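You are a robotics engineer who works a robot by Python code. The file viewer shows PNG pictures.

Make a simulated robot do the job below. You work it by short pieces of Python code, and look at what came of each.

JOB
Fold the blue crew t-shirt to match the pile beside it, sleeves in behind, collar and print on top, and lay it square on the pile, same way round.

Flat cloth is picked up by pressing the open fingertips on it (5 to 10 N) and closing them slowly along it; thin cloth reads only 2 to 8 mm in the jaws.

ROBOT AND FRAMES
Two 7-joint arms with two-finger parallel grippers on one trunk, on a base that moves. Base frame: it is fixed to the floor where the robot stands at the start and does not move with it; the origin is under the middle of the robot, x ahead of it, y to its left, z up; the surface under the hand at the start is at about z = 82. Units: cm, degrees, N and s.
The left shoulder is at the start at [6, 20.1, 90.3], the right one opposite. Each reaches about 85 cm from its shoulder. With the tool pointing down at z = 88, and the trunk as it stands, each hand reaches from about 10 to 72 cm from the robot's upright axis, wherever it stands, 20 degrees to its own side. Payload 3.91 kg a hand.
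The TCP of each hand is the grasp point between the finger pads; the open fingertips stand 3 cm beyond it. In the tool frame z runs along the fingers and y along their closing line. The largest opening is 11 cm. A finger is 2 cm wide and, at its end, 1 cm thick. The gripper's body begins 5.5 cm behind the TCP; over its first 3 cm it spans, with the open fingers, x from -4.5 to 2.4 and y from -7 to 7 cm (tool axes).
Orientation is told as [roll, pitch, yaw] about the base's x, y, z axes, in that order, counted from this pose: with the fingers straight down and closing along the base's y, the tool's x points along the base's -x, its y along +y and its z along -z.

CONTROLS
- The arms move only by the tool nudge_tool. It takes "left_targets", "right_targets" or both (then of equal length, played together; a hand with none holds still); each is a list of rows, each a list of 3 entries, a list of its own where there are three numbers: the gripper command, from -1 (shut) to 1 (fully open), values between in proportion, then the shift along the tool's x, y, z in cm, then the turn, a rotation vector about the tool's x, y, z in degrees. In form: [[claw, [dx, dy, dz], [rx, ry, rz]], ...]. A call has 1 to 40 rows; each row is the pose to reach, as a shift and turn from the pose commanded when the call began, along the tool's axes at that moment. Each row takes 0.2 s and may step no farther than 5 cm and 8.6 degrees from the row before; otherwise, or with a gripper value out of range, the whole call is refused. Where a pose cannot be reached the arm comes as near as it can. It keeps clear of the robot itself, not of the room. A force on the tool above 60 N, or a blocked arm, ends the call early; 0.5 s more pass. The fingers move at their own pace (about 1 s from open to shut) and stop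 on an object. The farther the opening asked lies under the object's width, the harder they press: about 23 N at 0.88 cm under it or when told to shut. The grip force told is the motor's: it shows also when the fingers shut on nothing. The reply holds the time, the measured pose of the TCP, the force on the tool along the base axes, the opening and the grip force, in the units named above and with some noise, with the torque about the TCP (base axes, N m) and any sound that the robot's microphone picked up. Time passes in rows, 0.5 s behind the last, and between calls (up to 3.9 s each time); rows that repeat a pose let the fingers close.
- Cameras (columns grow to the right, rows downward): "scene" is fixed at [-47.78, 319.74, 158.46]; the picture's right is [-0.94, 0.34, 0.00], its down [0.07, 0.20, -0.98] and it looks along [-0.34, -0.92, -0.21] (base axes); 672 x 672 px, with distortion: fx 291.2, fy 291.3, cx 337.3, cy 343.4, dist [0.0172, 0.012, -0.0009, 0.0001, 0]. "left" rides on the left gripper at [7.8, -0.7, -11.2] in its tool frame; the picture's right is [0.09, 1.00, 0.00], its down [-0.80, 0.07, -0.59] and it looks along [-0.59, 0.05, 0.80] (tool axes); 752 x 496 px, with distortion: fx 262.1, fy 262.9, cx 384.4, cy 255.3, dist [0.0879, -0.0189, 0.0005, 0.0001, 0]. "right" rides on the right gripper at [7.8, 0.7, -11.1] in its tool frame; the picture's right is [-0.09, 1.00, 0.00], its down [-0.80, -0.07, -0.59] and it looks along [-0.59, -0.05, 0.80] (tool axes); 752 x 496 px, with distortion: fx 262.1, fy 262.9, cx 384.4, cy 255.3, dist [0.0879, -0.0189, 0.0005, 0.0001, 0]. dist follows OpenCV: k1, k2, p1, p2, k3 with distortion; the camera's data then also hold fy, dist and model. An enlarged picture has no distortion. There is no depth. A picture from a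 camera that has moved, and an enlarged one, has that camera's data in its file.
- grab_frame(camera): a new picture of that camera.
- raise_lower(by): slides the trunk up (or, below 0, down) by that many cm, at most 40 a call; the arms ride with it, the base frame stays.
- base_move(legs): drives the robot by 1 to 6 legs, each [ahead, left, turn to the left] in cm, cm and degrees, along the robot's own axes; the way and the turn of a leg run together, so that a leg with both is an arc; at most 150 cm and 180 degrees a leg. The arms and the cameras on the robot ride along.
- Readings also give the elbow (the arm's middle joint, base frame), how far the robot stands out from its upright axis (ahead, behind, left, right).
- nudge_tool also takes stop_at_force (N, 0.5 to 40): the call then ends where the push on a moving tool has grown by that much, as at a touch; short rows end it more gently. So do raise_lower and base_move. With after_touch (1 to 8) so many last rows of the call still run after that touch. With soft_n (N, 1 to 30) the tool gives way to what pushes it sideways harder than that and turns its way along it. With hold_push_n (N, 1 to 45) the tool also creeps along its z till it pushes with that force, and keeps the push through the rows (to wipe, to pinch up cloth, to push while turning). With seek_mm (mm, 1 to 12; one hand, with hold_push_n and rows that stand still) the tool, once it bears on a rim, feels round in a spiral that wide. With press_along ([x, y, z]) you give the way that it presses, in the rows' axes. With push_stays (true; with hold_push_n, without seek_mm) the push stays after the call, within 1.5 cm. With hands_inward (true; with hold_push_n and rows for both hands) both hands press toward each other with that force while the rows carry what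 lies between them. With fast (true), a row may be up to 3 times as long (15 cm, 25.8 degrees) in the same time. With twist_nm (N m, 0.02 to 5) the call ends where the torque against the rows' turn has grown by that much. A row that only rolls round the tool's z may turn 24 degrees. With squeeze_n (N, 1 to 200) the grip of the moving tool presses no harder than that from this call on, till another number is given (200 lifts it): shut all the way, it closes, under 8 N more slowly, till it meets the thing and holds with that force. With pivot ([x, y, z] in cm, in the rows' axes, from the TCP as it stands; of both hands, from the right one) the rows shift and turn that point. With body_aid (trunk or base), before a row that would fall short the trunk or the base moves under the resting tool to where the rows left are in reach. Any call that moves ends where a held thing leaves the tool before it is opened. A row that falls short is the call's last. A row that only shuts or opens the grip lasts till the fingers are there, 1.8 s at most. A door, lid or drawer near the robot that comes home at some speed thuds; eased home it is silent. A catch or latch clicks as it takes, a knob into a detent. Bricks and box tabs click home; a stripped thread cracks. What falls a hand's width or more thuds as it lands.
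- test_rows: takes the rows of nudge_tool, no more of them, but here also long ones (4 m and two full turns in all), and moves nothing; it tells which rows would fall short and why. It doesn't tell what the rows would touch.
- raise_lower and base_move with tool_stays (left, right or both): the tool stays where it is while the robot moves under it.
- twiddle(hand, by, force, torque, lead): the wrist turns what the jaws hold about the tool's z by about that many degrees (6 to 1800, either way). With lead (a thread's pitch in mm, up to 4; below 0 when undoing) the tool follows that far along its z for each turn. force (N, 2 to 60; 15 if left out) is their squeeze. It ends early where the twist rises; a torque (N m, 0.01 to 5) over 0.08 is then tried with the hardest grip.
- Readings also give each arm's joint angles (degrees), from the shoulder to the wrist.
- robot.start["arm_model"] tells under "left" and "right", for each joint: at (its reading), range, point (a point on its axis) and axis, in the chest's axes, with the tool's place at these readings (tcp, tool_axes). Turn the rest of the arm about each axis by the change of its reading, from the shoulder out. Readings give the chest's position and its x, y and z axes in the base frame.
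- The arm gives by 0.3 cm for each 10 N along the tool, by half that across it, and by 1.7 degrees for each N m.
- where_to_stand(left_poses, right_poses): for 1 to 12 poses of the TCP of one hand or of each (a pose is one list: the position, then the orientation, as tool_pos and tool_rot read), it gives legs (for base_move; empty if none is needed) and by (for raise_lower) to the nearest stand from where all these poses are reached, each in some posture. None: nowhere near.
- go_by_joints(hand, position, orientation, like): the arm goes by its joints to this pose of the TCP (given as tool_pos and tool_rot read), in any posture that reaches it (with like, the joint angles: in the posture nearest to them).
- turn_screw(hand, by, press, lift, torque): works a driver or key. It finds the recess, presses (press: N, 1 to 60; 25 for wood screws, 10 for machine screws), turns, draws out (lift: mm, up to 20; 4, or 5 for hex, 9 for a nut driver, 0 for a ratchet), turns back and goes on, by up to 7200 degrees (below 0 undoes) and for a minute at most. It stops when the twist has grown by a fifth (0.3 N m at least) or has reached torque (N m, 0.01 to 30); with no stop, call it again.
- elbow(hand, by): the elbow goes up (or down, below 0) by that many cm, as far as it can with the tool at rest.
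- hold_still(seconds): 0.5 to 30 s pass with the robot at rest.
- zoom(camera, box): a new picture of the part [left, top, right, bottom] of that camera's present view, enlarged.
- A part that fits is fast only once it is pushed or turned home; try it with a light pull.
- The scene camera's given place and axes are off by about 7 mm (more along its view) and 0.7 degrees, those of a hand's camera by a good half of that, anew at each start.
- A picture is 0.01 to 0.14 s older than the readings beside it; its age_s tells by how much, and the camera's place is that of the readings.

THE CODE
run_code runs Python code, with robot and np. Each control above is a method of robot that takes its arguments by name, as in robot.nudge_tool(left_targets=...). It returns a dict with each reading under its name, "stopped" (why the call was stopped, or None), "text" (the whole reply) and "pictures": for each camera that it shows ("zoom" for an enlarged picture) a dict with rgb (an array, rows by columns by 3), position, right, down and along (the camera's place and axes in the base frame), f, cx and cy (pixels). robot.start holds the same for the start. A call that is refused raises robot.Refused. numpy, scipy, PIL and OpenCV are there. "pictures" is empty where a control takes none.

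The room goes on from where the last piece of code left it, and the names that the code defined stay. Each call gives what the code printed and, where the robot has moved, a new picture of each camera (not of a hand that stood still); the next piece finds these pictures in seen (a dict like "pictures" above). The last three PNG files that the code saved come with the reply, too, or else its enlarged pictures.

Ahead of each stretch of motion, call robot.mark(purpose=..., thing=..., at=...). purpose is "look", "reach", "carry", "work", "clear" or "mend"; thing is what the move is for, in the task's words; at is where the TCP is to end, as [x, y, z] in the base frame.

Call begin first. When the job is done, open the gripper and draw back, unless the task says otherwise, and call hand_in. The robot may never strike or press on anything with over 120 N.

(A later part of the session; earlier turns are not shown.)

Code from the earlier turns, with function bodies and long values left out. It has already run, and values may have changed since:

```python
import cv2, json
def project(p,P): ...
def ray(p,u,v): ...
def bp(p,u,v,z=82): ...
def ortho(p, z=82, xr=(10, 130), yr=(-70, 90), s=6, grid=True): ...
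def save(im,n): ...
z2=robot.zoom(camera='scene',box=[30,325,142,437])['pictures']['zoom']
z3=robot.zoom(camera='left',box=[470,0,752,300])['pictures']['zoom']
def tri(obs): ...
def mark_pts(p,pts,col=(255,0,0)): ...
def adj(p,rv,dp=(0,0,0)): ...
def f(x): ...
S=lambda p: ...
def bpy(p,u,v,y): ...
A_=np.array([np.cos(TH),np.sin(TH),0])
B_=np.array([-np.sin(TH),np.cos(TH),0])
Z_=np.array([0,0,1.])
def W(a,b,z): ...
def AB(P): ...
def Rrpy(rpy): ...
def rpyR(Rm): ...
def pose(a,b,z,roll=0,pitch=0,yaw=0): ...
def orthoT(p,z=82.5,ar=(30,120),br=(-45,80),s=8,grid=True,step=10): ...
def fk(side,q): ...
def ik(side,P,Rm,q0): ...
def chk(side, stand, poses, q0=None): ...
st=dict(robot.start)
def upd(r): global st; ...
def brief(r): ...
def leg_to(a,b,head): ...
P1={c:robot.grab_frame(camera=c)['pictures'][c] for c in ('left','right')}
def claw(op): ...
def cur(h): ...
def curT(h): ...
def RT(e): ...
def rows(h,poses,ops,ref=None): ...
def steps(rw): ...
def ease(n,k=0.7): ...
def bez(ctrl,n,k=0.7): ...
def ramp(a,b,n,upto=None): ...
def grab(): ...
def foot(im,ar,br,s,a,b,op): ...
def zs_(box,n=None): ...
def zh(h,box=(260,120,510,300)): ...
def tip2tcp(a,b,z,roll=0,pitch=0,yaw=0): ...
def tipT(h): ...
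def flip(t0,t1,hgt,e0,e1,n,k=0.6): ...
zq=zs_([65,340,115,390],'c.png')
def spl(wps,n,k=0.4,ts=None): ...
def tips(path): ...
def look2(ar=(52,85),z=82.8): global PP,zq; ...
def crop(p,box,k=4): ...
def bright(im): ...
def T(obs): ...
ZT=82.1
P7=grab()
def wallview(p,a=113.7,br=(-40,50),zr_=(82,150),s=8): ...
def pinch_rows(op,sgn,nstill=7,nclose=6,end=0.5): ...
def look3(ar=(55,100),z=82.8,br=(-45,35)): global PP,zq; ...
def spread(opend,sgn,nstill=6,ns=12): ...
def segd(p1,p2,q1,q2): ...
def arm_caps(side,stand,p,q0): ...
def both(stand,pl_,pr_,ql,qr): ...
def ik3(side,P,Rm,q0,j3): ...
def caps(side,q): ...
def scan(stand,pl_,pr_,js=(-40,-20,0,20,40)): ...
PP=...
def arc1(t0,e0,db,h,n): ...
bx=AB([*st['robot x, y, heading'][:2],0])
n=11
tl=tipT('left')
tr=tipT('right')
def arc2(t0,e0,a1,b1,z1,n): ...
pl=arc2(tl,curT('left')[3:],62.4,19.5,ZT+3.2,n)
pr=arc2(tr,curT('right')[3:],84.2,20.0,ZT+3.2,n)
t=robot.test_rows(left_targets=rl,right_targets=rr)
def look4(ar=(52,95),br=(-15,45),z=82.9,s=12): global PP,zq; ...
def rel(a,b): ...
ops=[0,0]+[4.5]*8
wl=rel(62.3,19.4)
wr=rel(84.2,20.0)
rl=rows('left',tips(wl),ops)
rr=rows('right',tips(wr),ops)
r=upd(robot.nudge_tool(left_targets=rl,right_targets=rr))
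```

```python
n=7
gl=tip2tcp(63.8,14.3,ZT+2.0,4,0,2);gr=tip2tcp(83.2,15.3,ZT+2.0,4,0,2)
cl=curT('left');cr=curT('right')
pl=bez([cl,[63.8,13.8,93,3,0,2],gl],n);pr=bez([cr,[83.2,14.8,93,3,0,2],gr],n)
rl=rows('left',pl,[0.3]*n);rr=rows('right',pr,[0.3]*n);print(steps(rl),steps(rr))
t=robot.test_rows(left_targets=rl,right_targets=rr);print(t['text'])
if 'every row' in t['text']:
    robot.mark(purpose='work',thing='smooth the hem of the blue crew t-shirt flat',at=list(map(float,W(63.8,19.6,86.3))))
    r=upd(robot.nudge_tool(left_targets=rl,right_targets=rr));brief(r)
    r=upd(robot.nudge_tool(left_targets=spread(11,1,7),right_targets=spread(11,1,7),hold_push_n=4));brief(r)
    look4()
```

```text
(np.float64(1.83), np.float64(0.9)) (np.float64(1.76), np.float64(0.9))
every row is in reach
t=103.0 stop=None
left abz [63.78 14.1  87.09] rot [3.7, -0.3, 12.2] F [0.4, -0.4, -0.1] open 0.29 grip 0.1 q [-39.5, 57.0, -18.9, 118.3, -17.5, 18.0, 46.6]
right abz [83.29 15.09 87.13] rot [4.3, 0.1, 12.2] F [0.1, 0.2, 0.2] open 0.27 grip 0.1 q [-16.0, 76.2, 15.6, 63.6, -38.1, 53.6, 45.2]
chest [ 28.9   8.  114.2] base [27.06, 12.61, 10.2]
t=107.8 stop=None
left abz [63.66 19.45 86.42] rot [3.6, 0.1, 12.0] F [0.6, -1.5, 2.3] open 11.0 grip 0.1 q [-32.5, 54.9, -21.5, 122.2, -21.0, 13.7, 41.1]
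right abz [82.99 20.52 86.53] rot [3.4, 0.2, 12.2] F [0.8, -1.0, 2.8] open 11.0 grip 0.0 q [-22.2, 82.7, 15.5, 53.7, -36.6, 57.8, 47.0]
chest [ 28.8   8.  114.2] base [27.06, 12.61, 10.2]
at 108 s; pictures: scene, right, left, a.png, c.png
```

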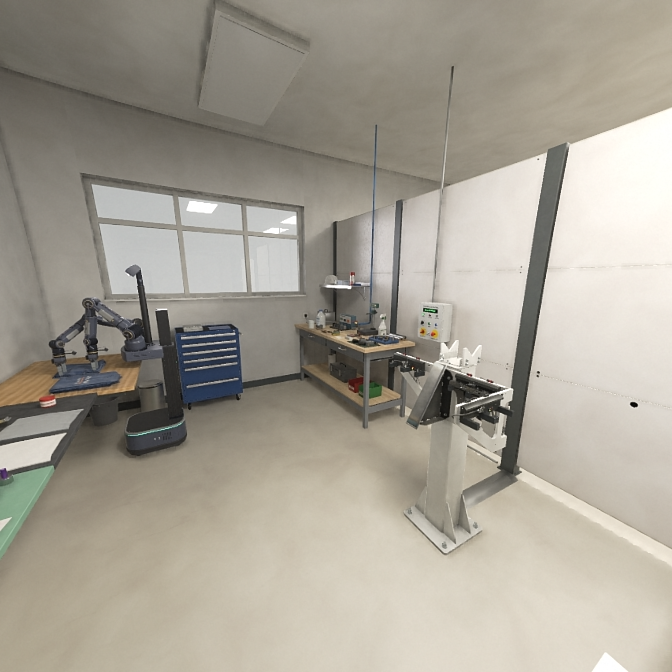

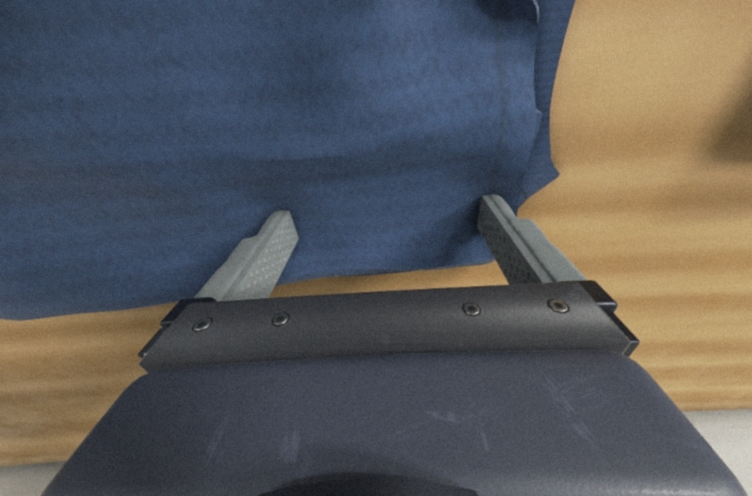

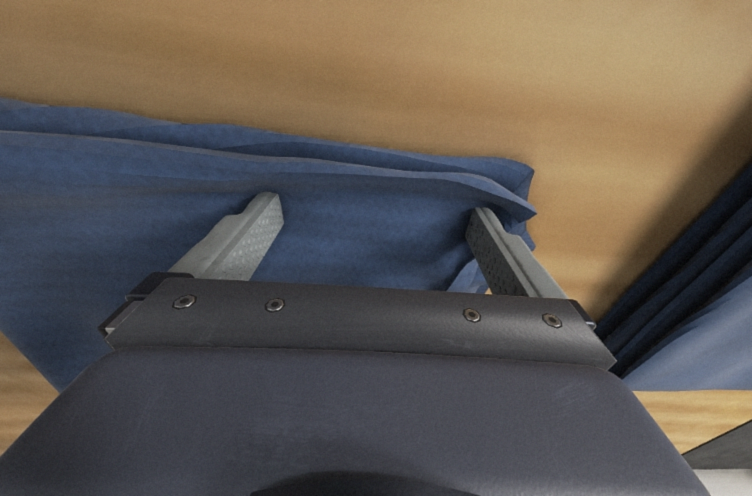

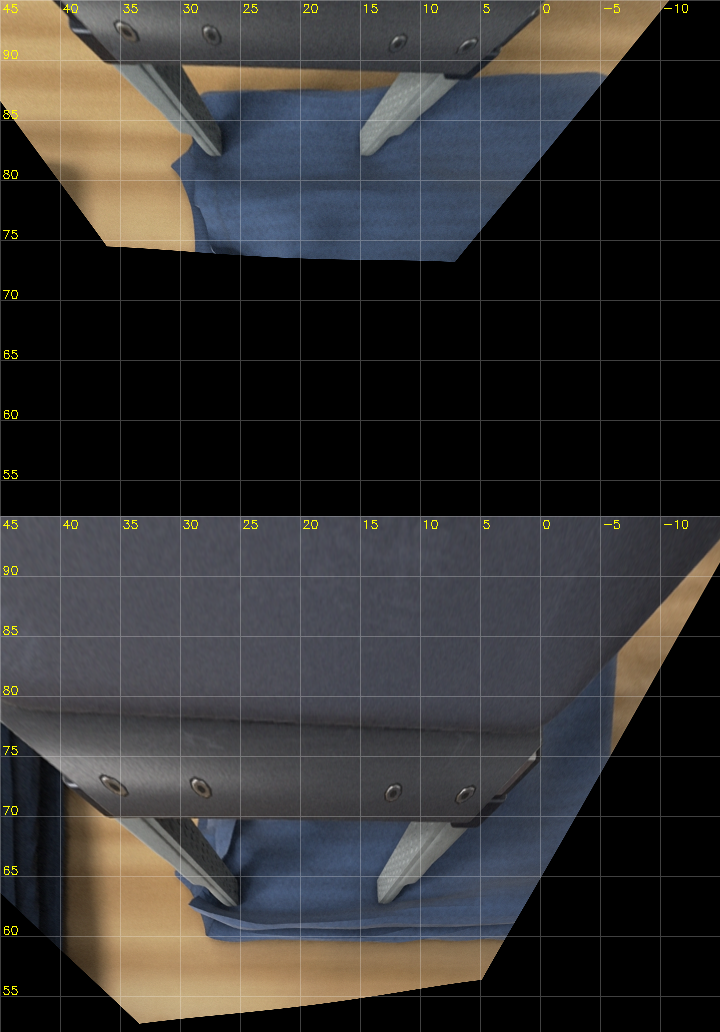

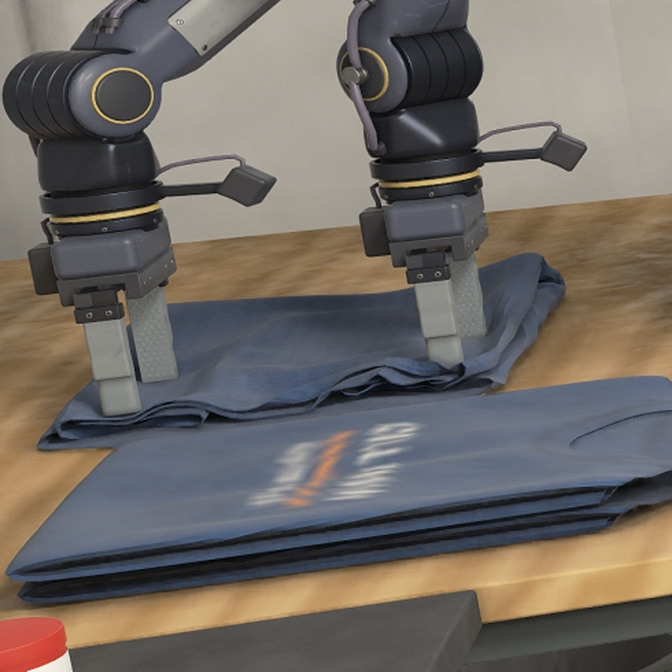

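```python
n=8
gl=tip2tcp(62.95,22.7,ZT+4.5,0,0,2);gr=tip2tcp(83.55,23.4,ZT+4.5,0,0,2)
cl=curT('left');cr=curT('right')
pl=bez([cl,[cl[0],cl[1]+0.5,91.5,2,0,2],gl],n);pr=bez([cr,[cr[0],cr[1]+0.5,91.5,2,0,2],gr],n)
ops=[11,11,11,11,6.6,6.6,6.6,6.6]
rl=rows('left',pl,ops);rr=rows('right',pr,ops);print(steps(rl),steps(rr))
robot.mark(purpose='reach',thing='shoulder corners of the folded blue crew t-shirt',at=list(map(float,W(62.95,22.7,85.9))))
r=upd(robot.nudge_tool(left_targets=rl,right_targets=rr));brief(r)
look4(z=83.2,br=(-12,38),s=15,ar=(55,92))
```

```text
(np.float64(1.01), np.float64(0.8)) (np.float64(0.95), np.float64(0.7))
t=110.4 stop=None
left abz [62.91 22.73 89.49] rot [0.0, -0.2, 12.0] F [0.4, -0.1, -0.2] open 6.64 grip 0.1 q [-25.7, 44.6, -20.6, 127.4, -22.9, 14.4, 34.5]
right abz [83.59 23.33 89.43] rot [0.5, 0.2, 12.1] F [0.0, 0.1, 0.4] open 6.59 grip 0.1 q [-27.2, 85.0, 15.4, 43.9, -35.3, 66.8, 46.7]
chest [ 28.8   8.1 114.2] base [27.06, 12.61, 10.2]
at 110 s; pictures: scene, right, left, a.png, c.png
```

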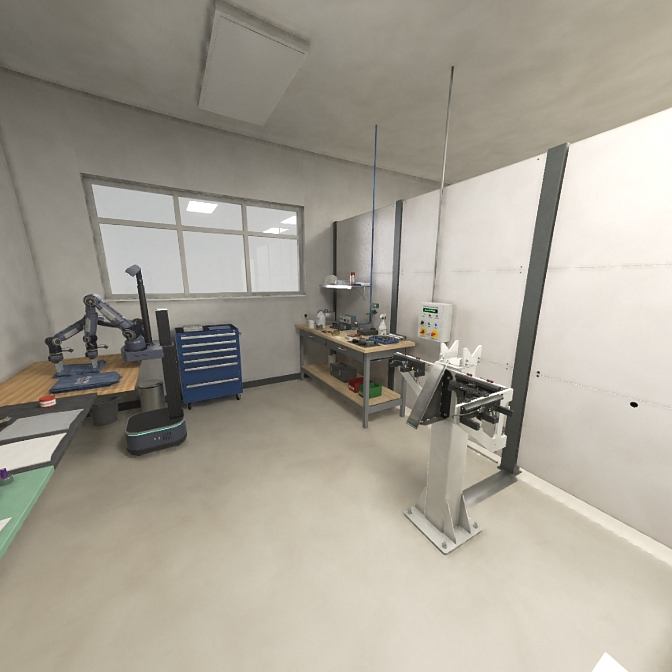

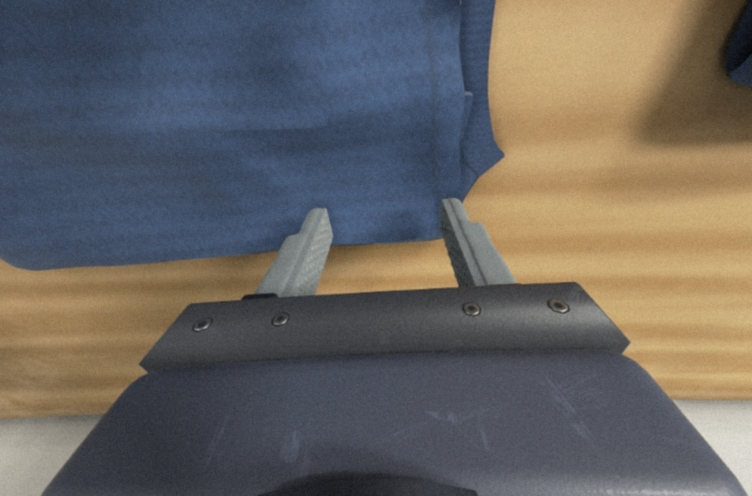

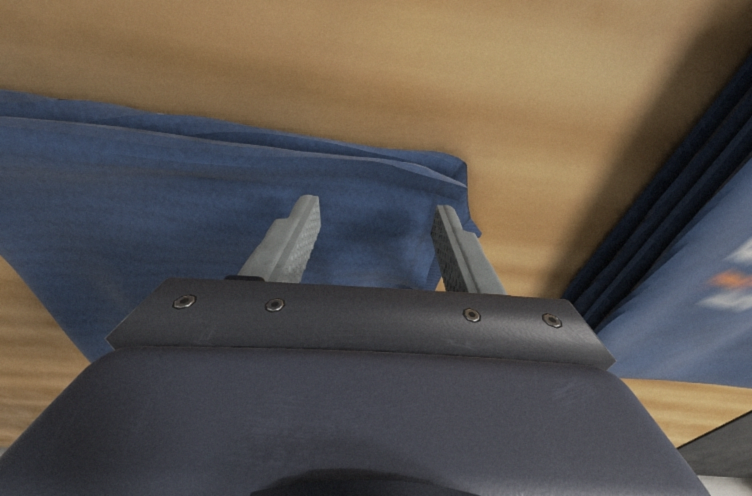

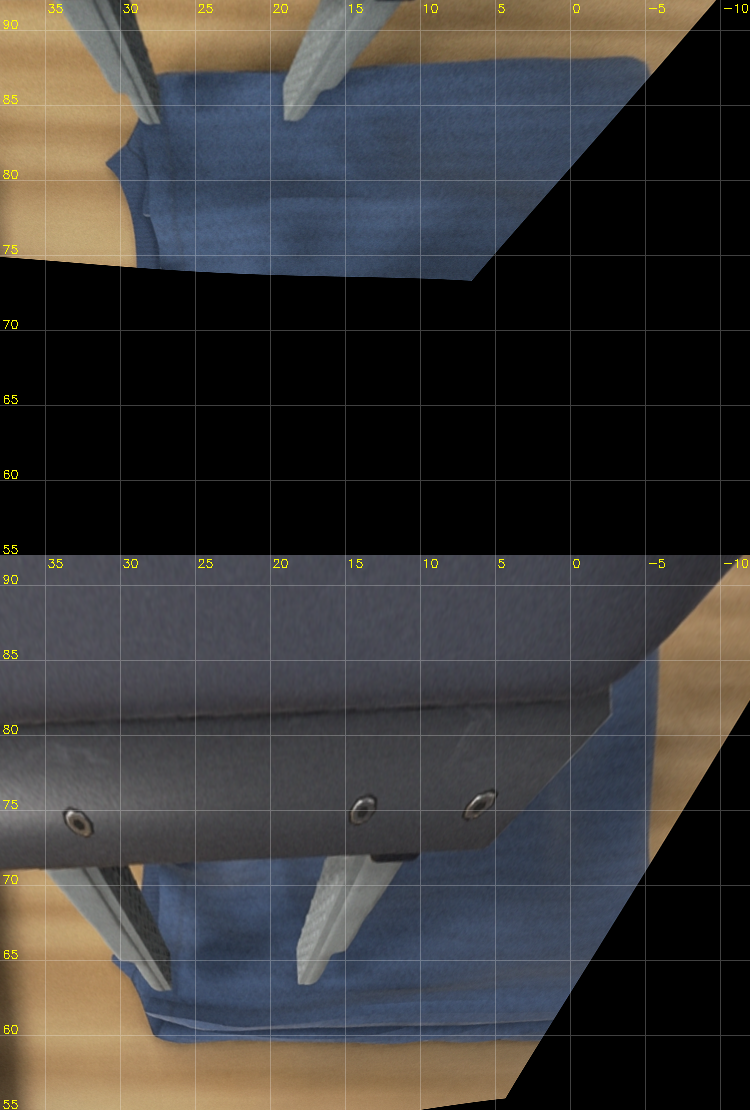

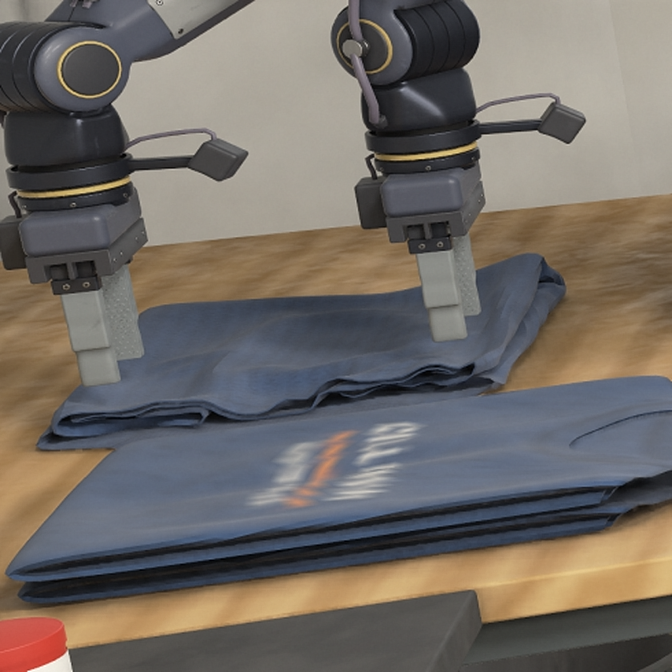

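```python
def sweep(pa,pb,ar,br,zs):
    out=[]
    for z_ in zs:
        A=cv2.cvtColor(orthoT(pa,z_,ar,br,10,grid=False),cv2.COLOR_RGB2GRAY).astype(np.float32)
        Bm=cv2.cvtColor(orthoT(pb,z_,ar,br,10,grid=False),cv2.COLOR_RGB2GRAY).astype(np.float32)
        A=cv2.GaussianBlur(A,(0,0),2);Bm=cv2.GaussianBlur(Bm,(0,0),2)
        out.append(np.corrcoef(A.ravel(),Bm.ravel())[0,1])
    return zs[int(np.argmax(out))],round(max(out),3)
zz=np.arange(83.5,88,0.1)
print(sweep(z3,P1['left'],(59,70),(46,66),zz),sweep(z3,S(z2),(59,70),(46,66),zz),sweep(P1['left'],S(z2),(59,70),(46,66),zz))
save(np.hstack([orthoT(z3,85.3,(38,84),(36,76),10,step=5),orthoT(P1['left'],85.3,(38,84),(36,76),10,step=5),orthoT(S(z2),85.3,(38,84),(36,76),10,step=5)]),'a.png')
zpl=zh('left',(520,100,752,400));save(bright(zpl['rgb']),'b.png')
save(np.hstack([orthoT(PP['left'],85.3,(38,84),(36,76),10,step=5),orthoT(zq,85.3,(38,84),(36,76),10,step=5),orthoT(zq,82.1,(38,84),(36,76),10,step=5)]),'c.png')
```

```text
(np.float64(84.99999999999991), np.float64(0.988)) (np.float64(85.1999999999999), np.float64(0.528)) (np.float64(85.1999999999999), np.float64(0.557))
at 110 s; pictures: a.png, b.png, c.png
```

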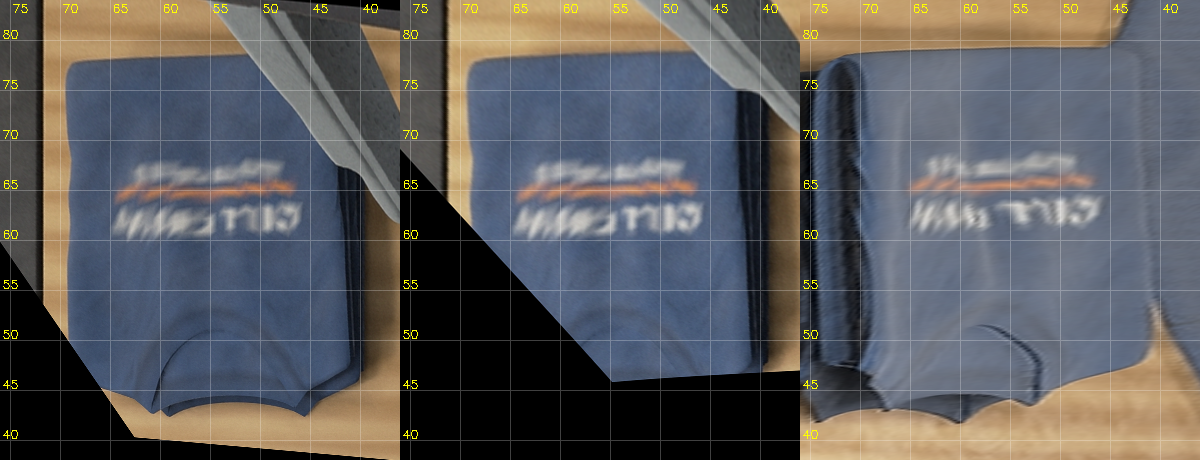

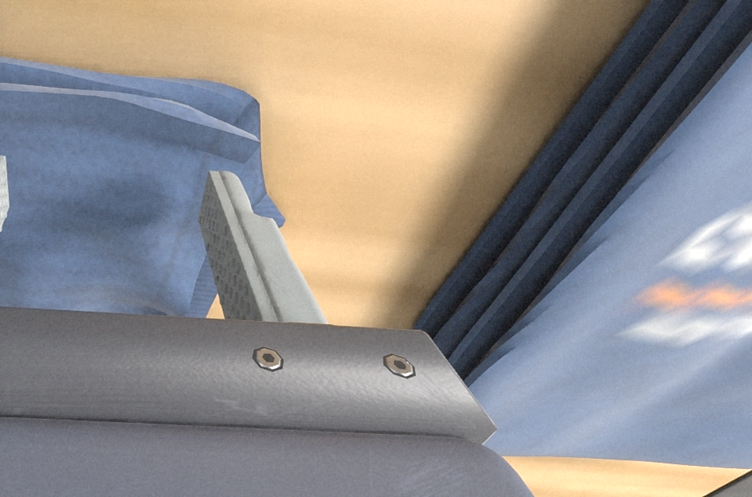

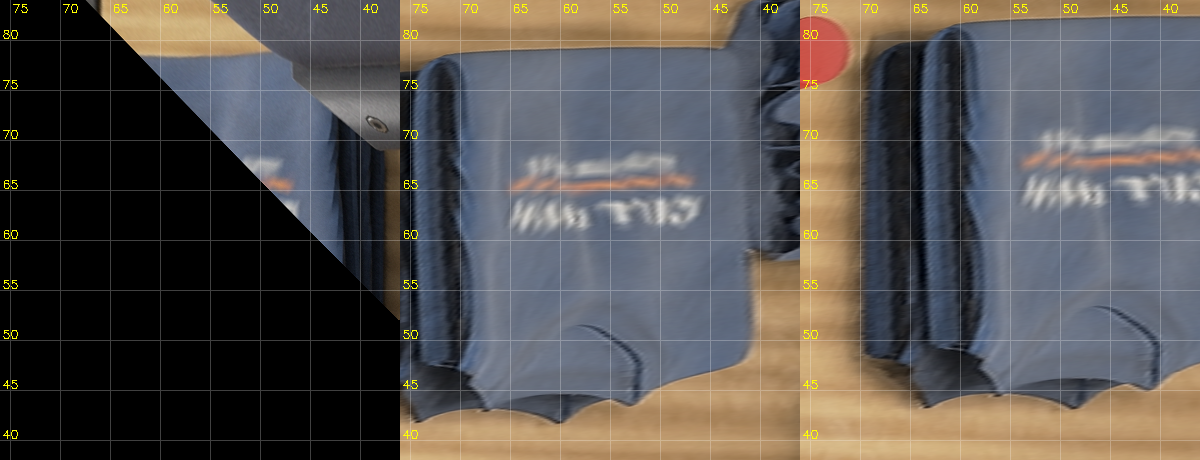

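```python
n=4
gl=tip2tcp(62.95,22.6,ZT+1.6,0,0,2);gr=tip2tcp(83.55,23.2,ZT+1.6,0,0,2)
rl=rows('left',bez([curT('left'),gl],n),[6.6]*n);rr=rows('right',bez([curT('right'),gr],n),[6.6]*n)
r=upd(robot.nudge_tool(left_targets=rl,right_targets=rr));brief(r)
def pinch2(op,sgn,nstill,end):
    oo=list(np.linspace(op,end+0.6,8)[1:])
    ops=[op]*nstill+oo+[0,0,0]; real=[op]*nstill+oo+[end]*3
    sh=[0]+[(op-o)/2 for o in real[:-1]]
    return [[claw(o),[0,float(sgn*s_),0],[0,0,0]] for o,s_ in zip(ops,sh)]
r=upd(robot.nudge_tool(left_targets=pinch2(6.6,-1,8,1.6),right_targets=pinch2(6.6,-1,8,1.6),hold_push_n=9));brief(r)
save(bright(zh('left',(230,100,530,298))['rgb']),'a.png');save(bright(zh('right',(230,100,530,298))['rgb']),'b.png');zs_([50,335,115,400],'c.png')
```

```text
t=111.7 stop=None
left abz [62.88 22.67 86.75] rot [0.0, -0.2, 12.0] F [0.1, 0.1, 0.5] open 6.64 grip 0.0 q [-24.8, 50.5, -21.2, 126.4, -22.9, 9.3, 34.9]
right abz [83.55 23.18 86.77] rot [0.3, -0.2, 12.1] F [0.1, 0.2, 1.2] open 6.59 grip 0.1 q [-26.8, 87.5, 14.4, 43.6, -35.8, 64.2, 46.9]
chest [ 28.8   8.  114.2] base [27.06, 12.61, 10.2]
t=116.0 stop=None
left abz [63.07 20.3  85.92] rot [0.5, -0.5, 12.3] F [-0.1, 3.9, 11.1] open 1.11 grip 23.3 q [-28.9, 54.2, -21.0, 124.5, -20.4, 8.9, 37.8]
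right abz [83.64 20.89 86.15] rot [0.6, -0.2, 11.7] F [-0.8, 2.8, 8.5] open 1.43 grip 23.5 q [-24.3, 85.1, 13.4, 48.8, -35.9, 60.8, 46.8]
chest [ 28.8   8.1 114.2] base [27.06, 12.61, 10.2]
at 116 s; pictures: scene, right, left, a.png, b.png, c.png
```

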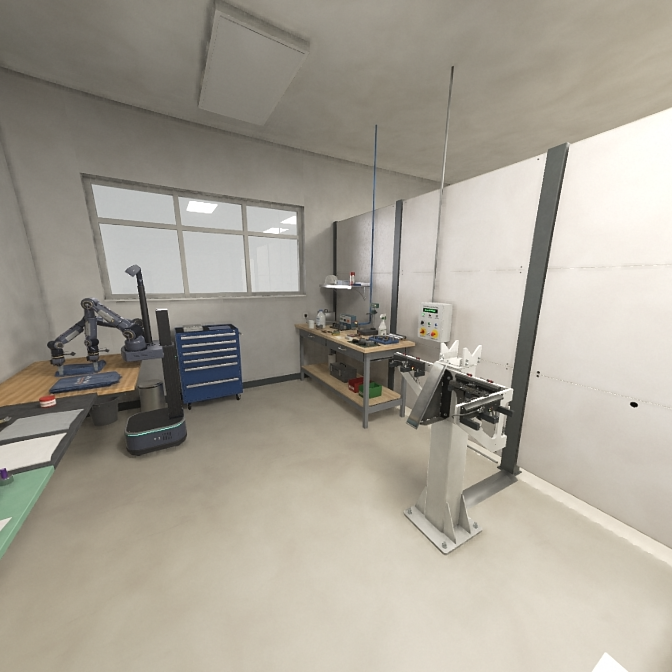

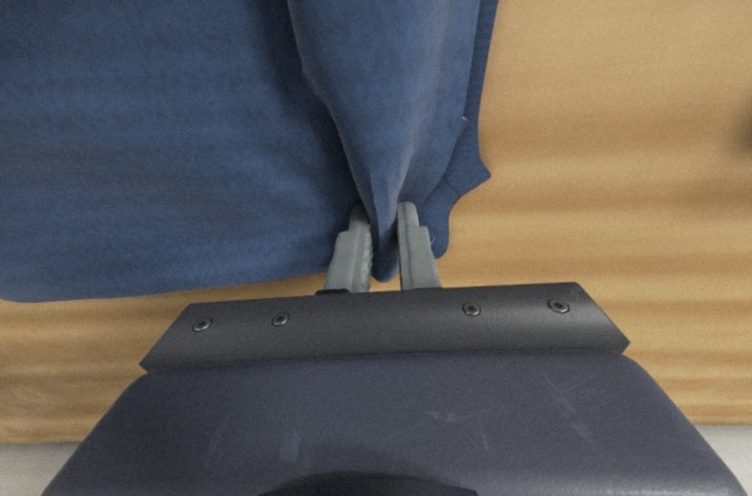

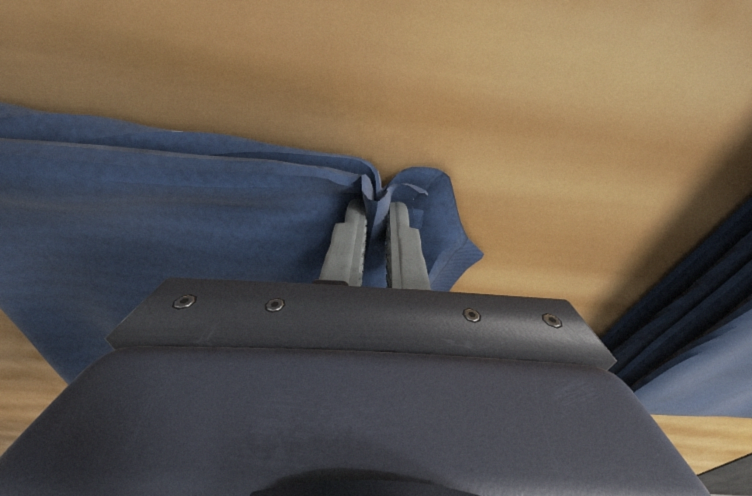

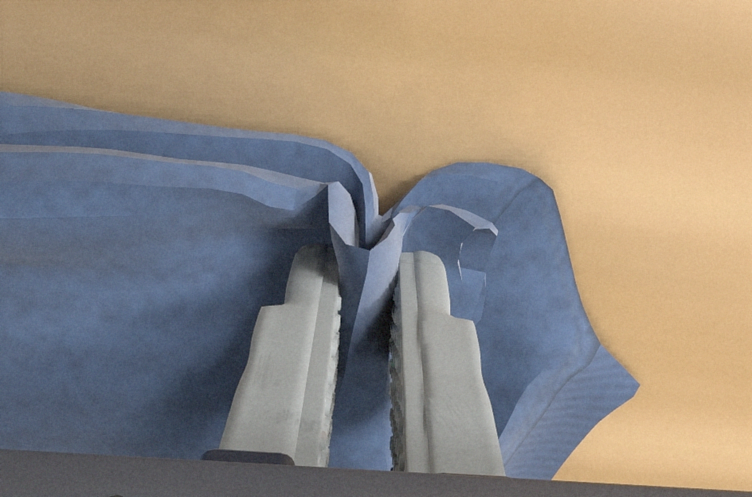

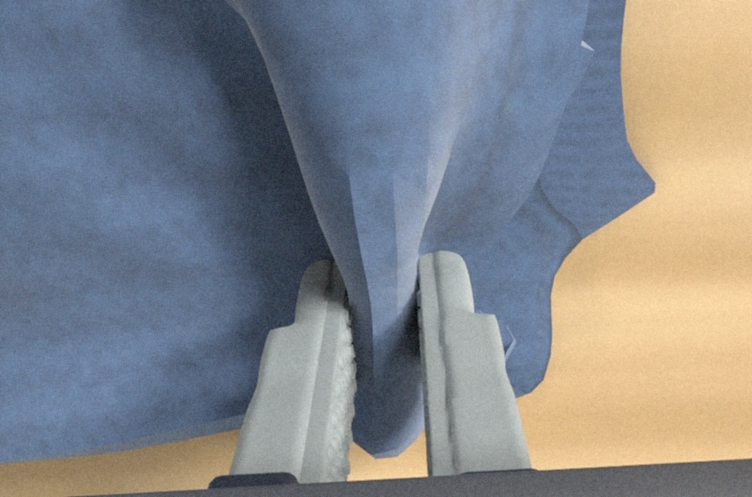

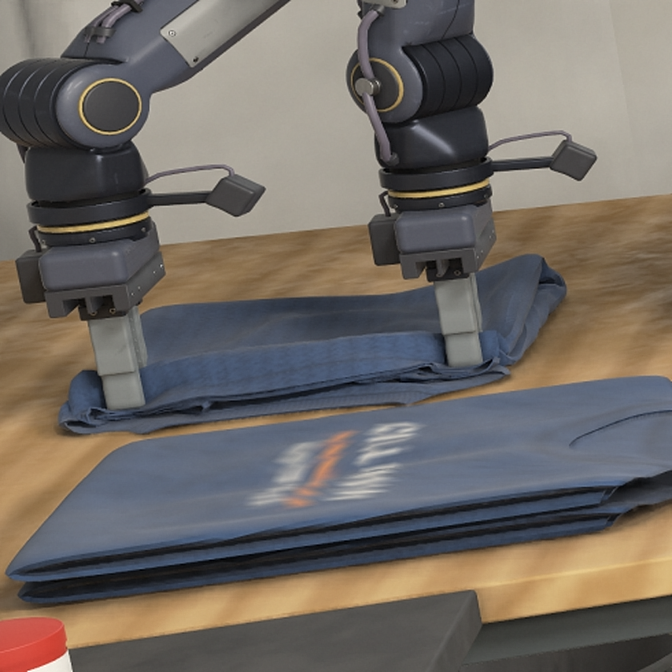

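```python
n=9
tl=tipT('left');tr=tipT('right')
def arc3(t0,e0,db,h,n):
    c=[[*t0,*e0],[t0[0],t0[1],t0[2]+0.5*h,0,0,2],[t0[0]-0.035*db,t0[1]+db,ZT+h,0,0,2]]
    return tips(bez(c,n,k=0.6))
pl=arc3(tl,curT('left')[3:],-4.5,14.8,n);pr=arc3(tr,curT('right')[3:],-4.5,15.0,n)
rl=rows('left',pl,[0]*n);rr=rows('right',pr,[0]*n);print(steps(rl),steps(rr))
t=robot.test_rows(left_targets=rl,right_targets=rr);print(t['text'])
if 'every row' in t['text']:
    robot.mark(purpose='carry',thing='folded blue crew t-shirt onto the pile',at=list(map(float,W(55.5,65.9,90.7))))
    r=upd(robot.nudge_tool(left_targets=rl,right_targets=rr));brief(r)
    zs_([45,325,120,400],'c.png')
```

```text
(np.float64(2.15), np.float64(0.1)) (np.float64(2.14), np.float64(0.1))
every row is in reach
t=119.3 stop=None
left abz [63.28 15.77 99.66] rot [-0.2, 0.4, 11.8] F [1.1, -0.2, -0.6] open 1.06 grip 22.3 q [-38.9, 31.6, -15.9, 121.7, -15.9, 37.5, 39.8]
right abz [83.73 16.37 99.7 ] rot [-0.5, -0.1, 12.2] F [-0.5, -0.2, -0.4] open 1.36 grip 21.7 q [-24.1, 67.1, 14.1, 57.8, -32.7, 70.4, 44.0]
chest [ 28.8   8.  114.2] base [27.06, 12.61, 10.2]
at 119 s; pictures: scene, right, left, c.png
```

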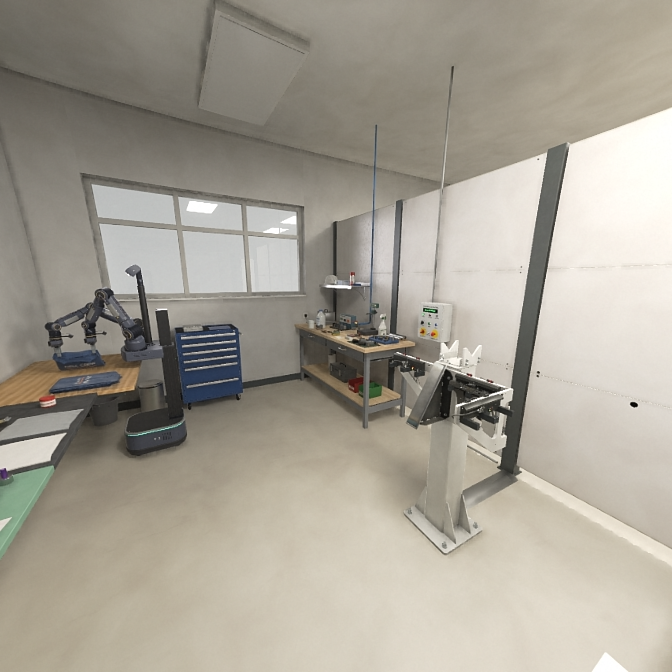

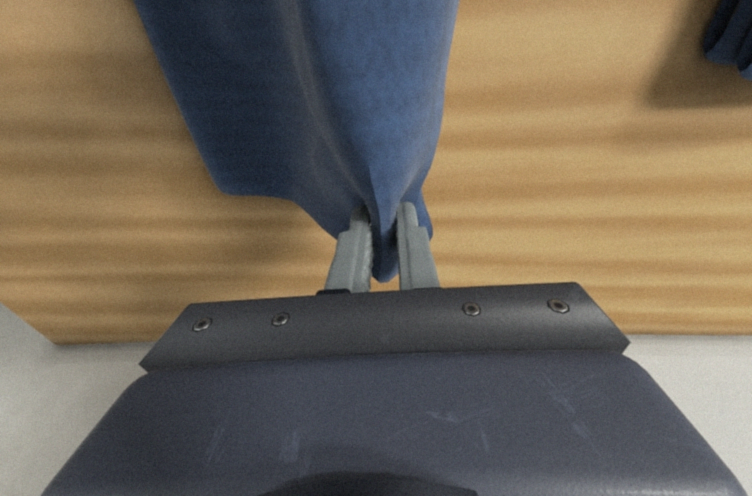

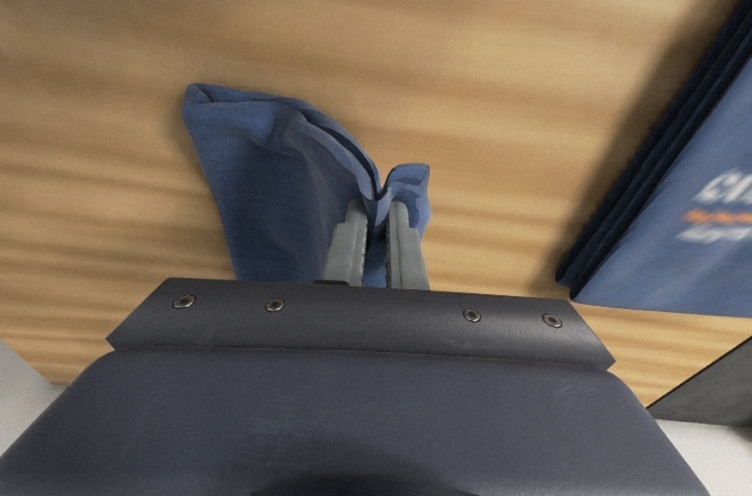

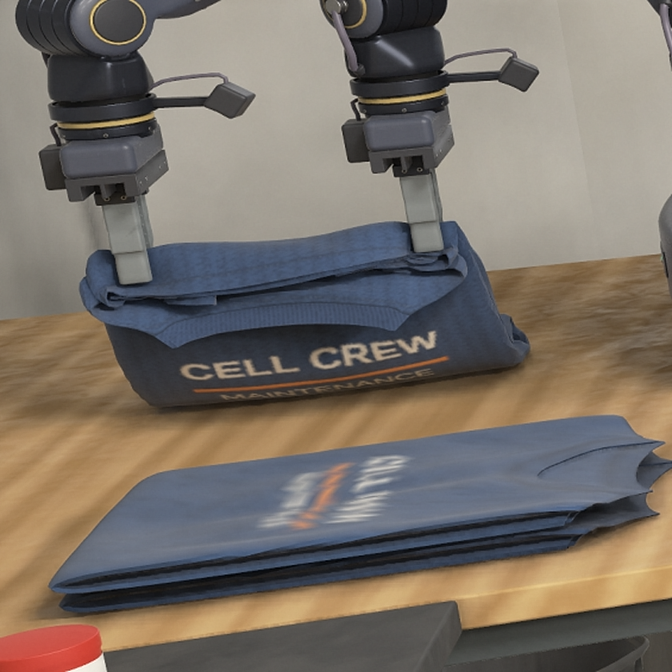

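```python
tl=tipT('left');tr=tipT('right');c0=(tl+tr)/2;HW=np.linalg.norm((tr-tl)[:2])/2;print(c0,HW)
def pair(c,psi,roll=0):
    u=np.array([np.cos(np.radians(psi)),np.sin(np.radians(psi)),0]);dz=np.array([0,0,0.05])
    return tip2tcp(*(np.array(c)-HW*u-dz),roll,0,psi),tip2tcp(*(np.array(c)+HW*u+dz),roll,0,psi)
n=24
s_=ease(n,0.35)
def sm(x): x=np.clip(x,0,1);return x*x*(3-2*x)
pl=[];pr=[]
for s in s_:
    zf=np.sin(np.pi/2*min(1,s/0.5)); rot=np.clip((s-0.22)/0.78,0,1); rot=0.6*sm(rot)+0.4*rot
    c=[c0[0]+(83.5-c0[0])*sm((s-0.2)/0.8),c0[1]+(9-c0[1])*sm(s/0.55),c0[2]+(ZT+32-c0[2])*zf]
    a_,b_=pair(c,2-90.3*rot);pl.append(a_);pr.append(b_)
pl=np.array(pl);pr=np.array(pr)
rl=rows('left',pl,[0]*n);rr=rows('right',pr,[0]*n);print(steps(rl),steps(rr))
t=robot.test_rows(left_targets=rl,right_targets=rr);print(t['text'])
if 'every row' in t['text']:
    r=upd(robot.nudge_tool(left_targets=rl,right_targets=rr));brief(r)
    zs_([10,295,122,407],'c.png')
```

```text
[73.50003727 16.05119851 96.68010509] 10.244784891371426
(np.float64(2.05), np.float64(7.3)) (np.float64(2.2), np.float64(7.3))
every row is in reach
t=125.7 stop=None
left abz [ 83.26  19.17 117.  ] rot [0.1, -0.2, -78.3] F [-0.1, -0.8, -0.3] open 0.92 grip 20.0 q [-18.6, 38.1, 0.6, 66.3, -19.3, 82.5, -65.8]
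right abz [ 83.84  -1.27 117.15] rot [0.0, 0.1, -78.4] F [0.1, 0.8, -0.5] open 1.26 grip 19.5 q [-20.1, 40.2, 0.4, 63.5, -19.1, 83.7, 112.3]
chest [ 28.9   8.  114.2] base [27.06, 12.61, 10.2]
at 126 s; pictures: scene, right, left, c.png
```

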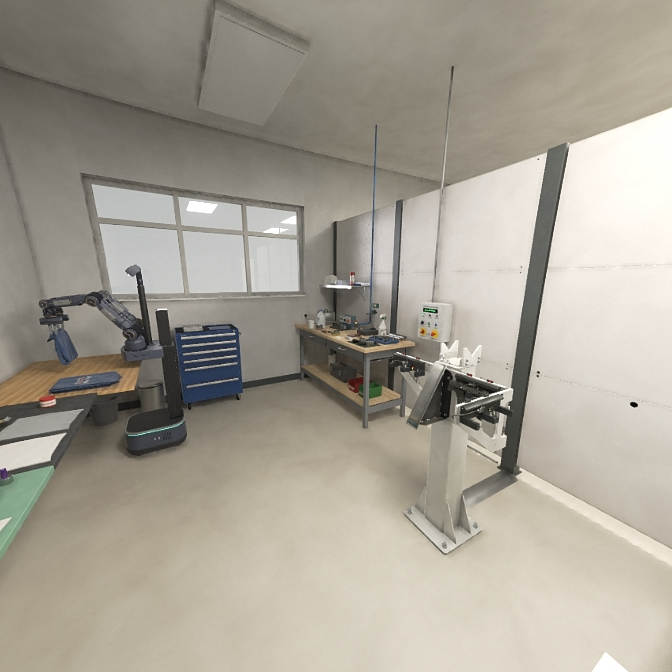

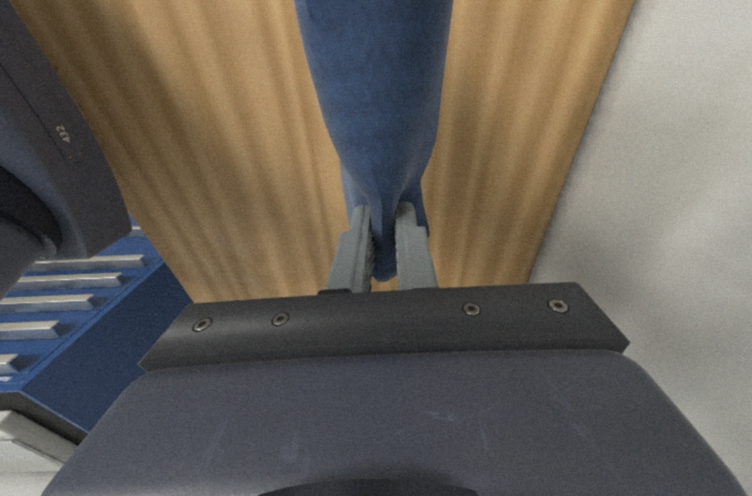

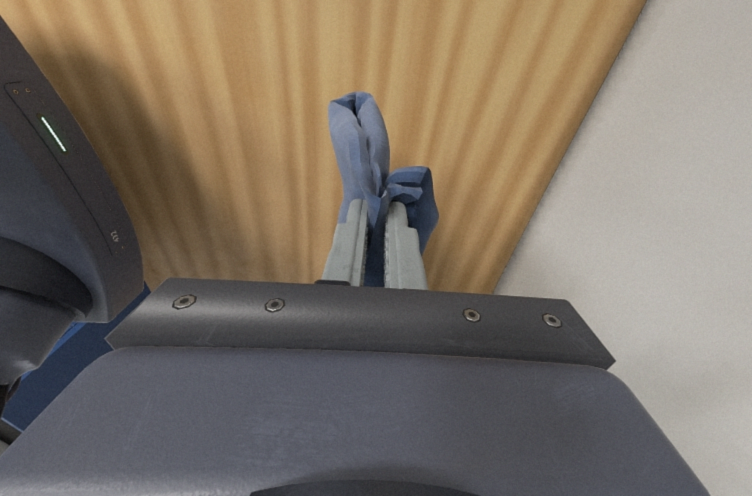

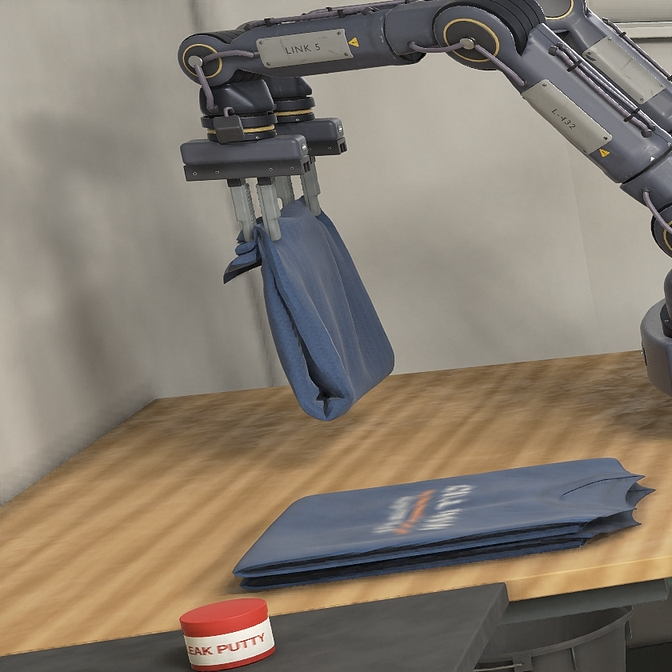

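```python
def onb(p,u,v,b):
    d=ray(p,u,v);t_=(b-p['position']@B_)/(d@B_);return AB(p['position']+t_*d).round(1)
zh_=zs_([10,295,122,407])
pb=onb(zh_,325,421,22.5);print('bottom',pb,'tips',onb(zh_,262,241,20.2),'right bottom',onb(zh_,385,378,-4.5))
assert pb[2]>87
bx=AB([*st['robot x, y, heading'][:2],0])
r=upd(robot.base_move(legs=[leg_to(bx[0]-6.0,bx[1]+47.2,0.2)]));brief(r)
PP=grab();zq=zs_([5,300,117,412],'c.png')
save(np.hstack([orthoT(PP['left'],85.2,(38,90),(34,80),11,step=5),orthoT(PP['right'],85.2,(38,90),(34,80),11,step=5)]),'a.png')
```

```text
bottom [80.1 22.5 89.9] tips [ 83.4  20.2 113.9] right bottom [79.2 -4.5 89.2]
t=130.8 stop=None
left abz [ 77.4   64.82 116.99] rot [0.1, -0.2, -78.6] F [-0.3, -0.8, -0.6] open 0.92 grip 19.8 q [-18.6, 38.1, 0.6, 66.2, -19.3, 82.6, -65.8]
right abz [ 77.91  44.37 117.11] rot [0.0, 0.2, -78.7] F [0.1, 0.8, -0.4] open 1.26 grip 18.9 q [-20.0, 40.2, 0.4, 63.4, -19.1, 83.8, 112.2]
chest [ 22.9  53.9 114.2] base [13.37, 57.11, 9.8]
at 131 s; pictures: scene, right, left, c.png, a.png
```

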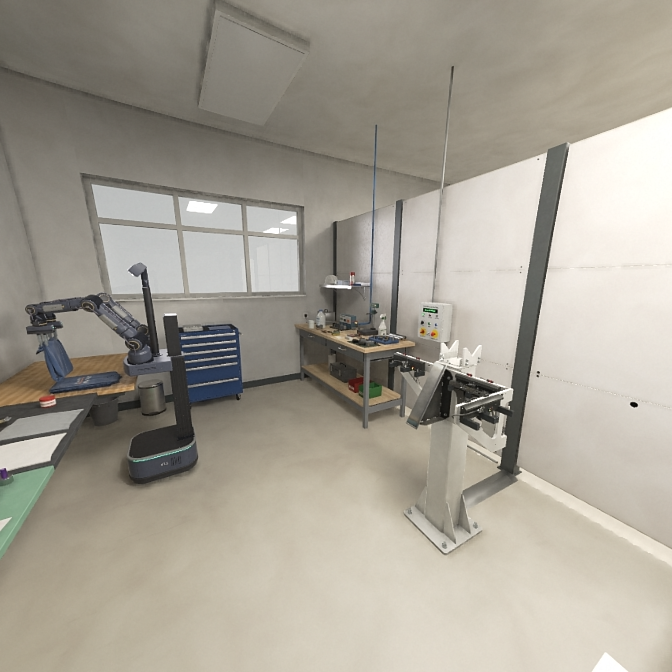

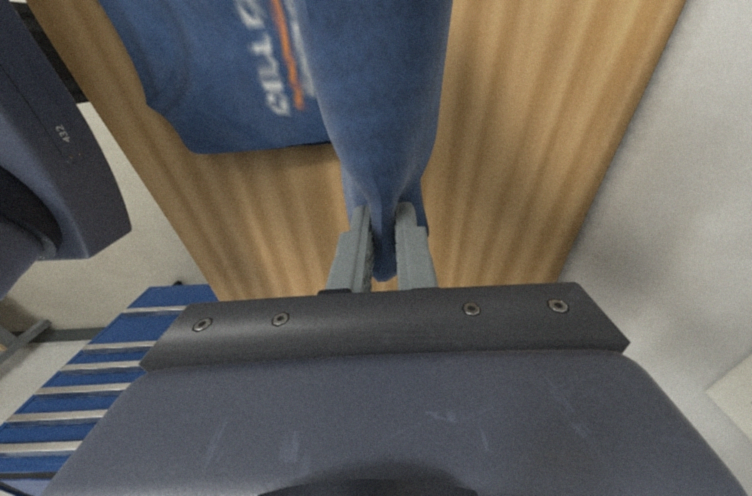

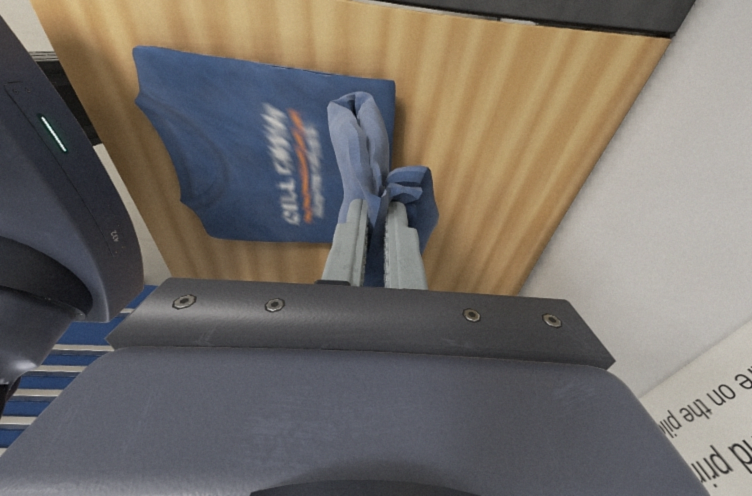

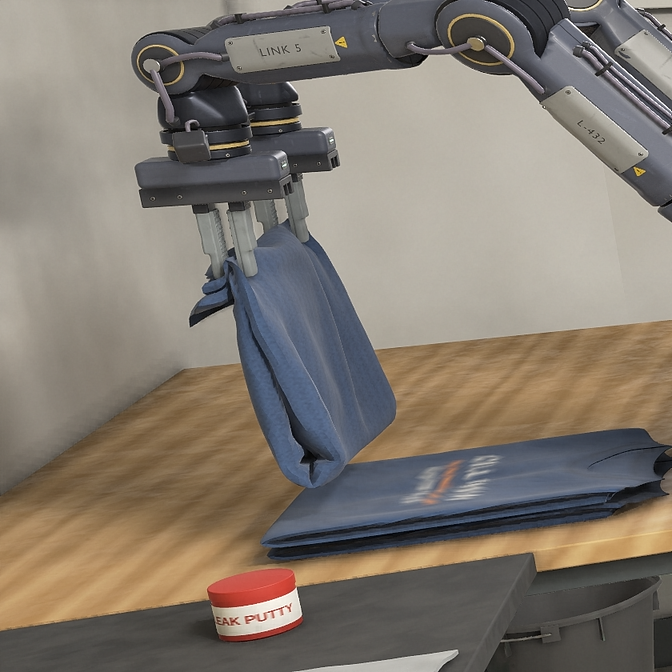

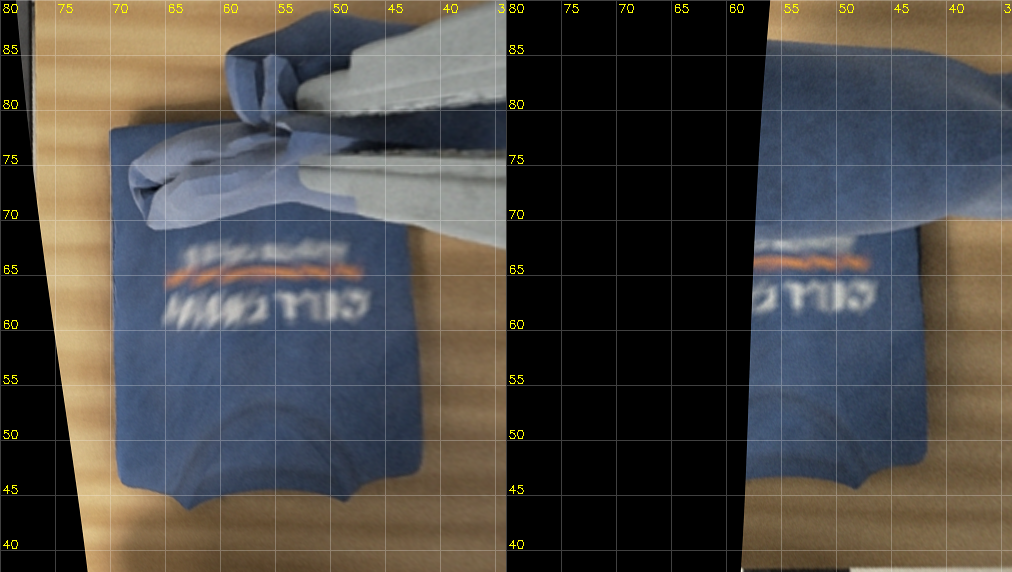

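```python
def projx(p,P):
    P=np.asarray(P,float); d=P-p['position']
    a=(d@p['right'])/(d@p['along']); b=(d@p['down'])/(d@p['along'])
    k1,k2,p1,p2,k3=p['dist']; r2=a*a+b*b; rad=1+k1*r2+k2*r2*r2
    return np.where(r2<4,p['f']*a*rad+p['cx'],-10),p['fy']*b*rad+p['cy']
def wall2(p,br=(5,65),zr_=(100,135),s=14):
    Zs=zr_[1]-(np.arange(int((zr_[1]-zr_[0])*s))+.5)/s; Bs=br[1]-(np.arange(int((br[1]-br[0])*s))+.5)/s
    Zg,Bg=np.meshgrid(Zs,Bs,indexing='ij');u,v=projx(p,113.5*A_+Bg[...,None]*B_+Zg[...,None]*Z_)
    return cv2.remap(p['rgb'],u.astype(np.float32),v.astype(np.float32),cv2.INTER_CUBIC)
save(np.vstack([wall2(PP['left']),wall2(P7['left'])]),'a.png')
print('bottom',onb(zq,315,488,68.5),'front',onb(zq,280,470,68.5),'back',onb(zq,345,462,68.5),'pile far',onb(zq,261,541,69.5),onb(zq,266,556,69.5),'tips',onb(zq,235,278,65.8))
```

```text
bottom [73.9 68.5 89.8] front [76.5 68.5 92.3] back [71.  68.5 92.4] pile far [78.9 69.5 84.8] [78.8 69.5 83. ] tips [ 77.6  65.8 113.7]
at 131 s; pictures: a.png
```

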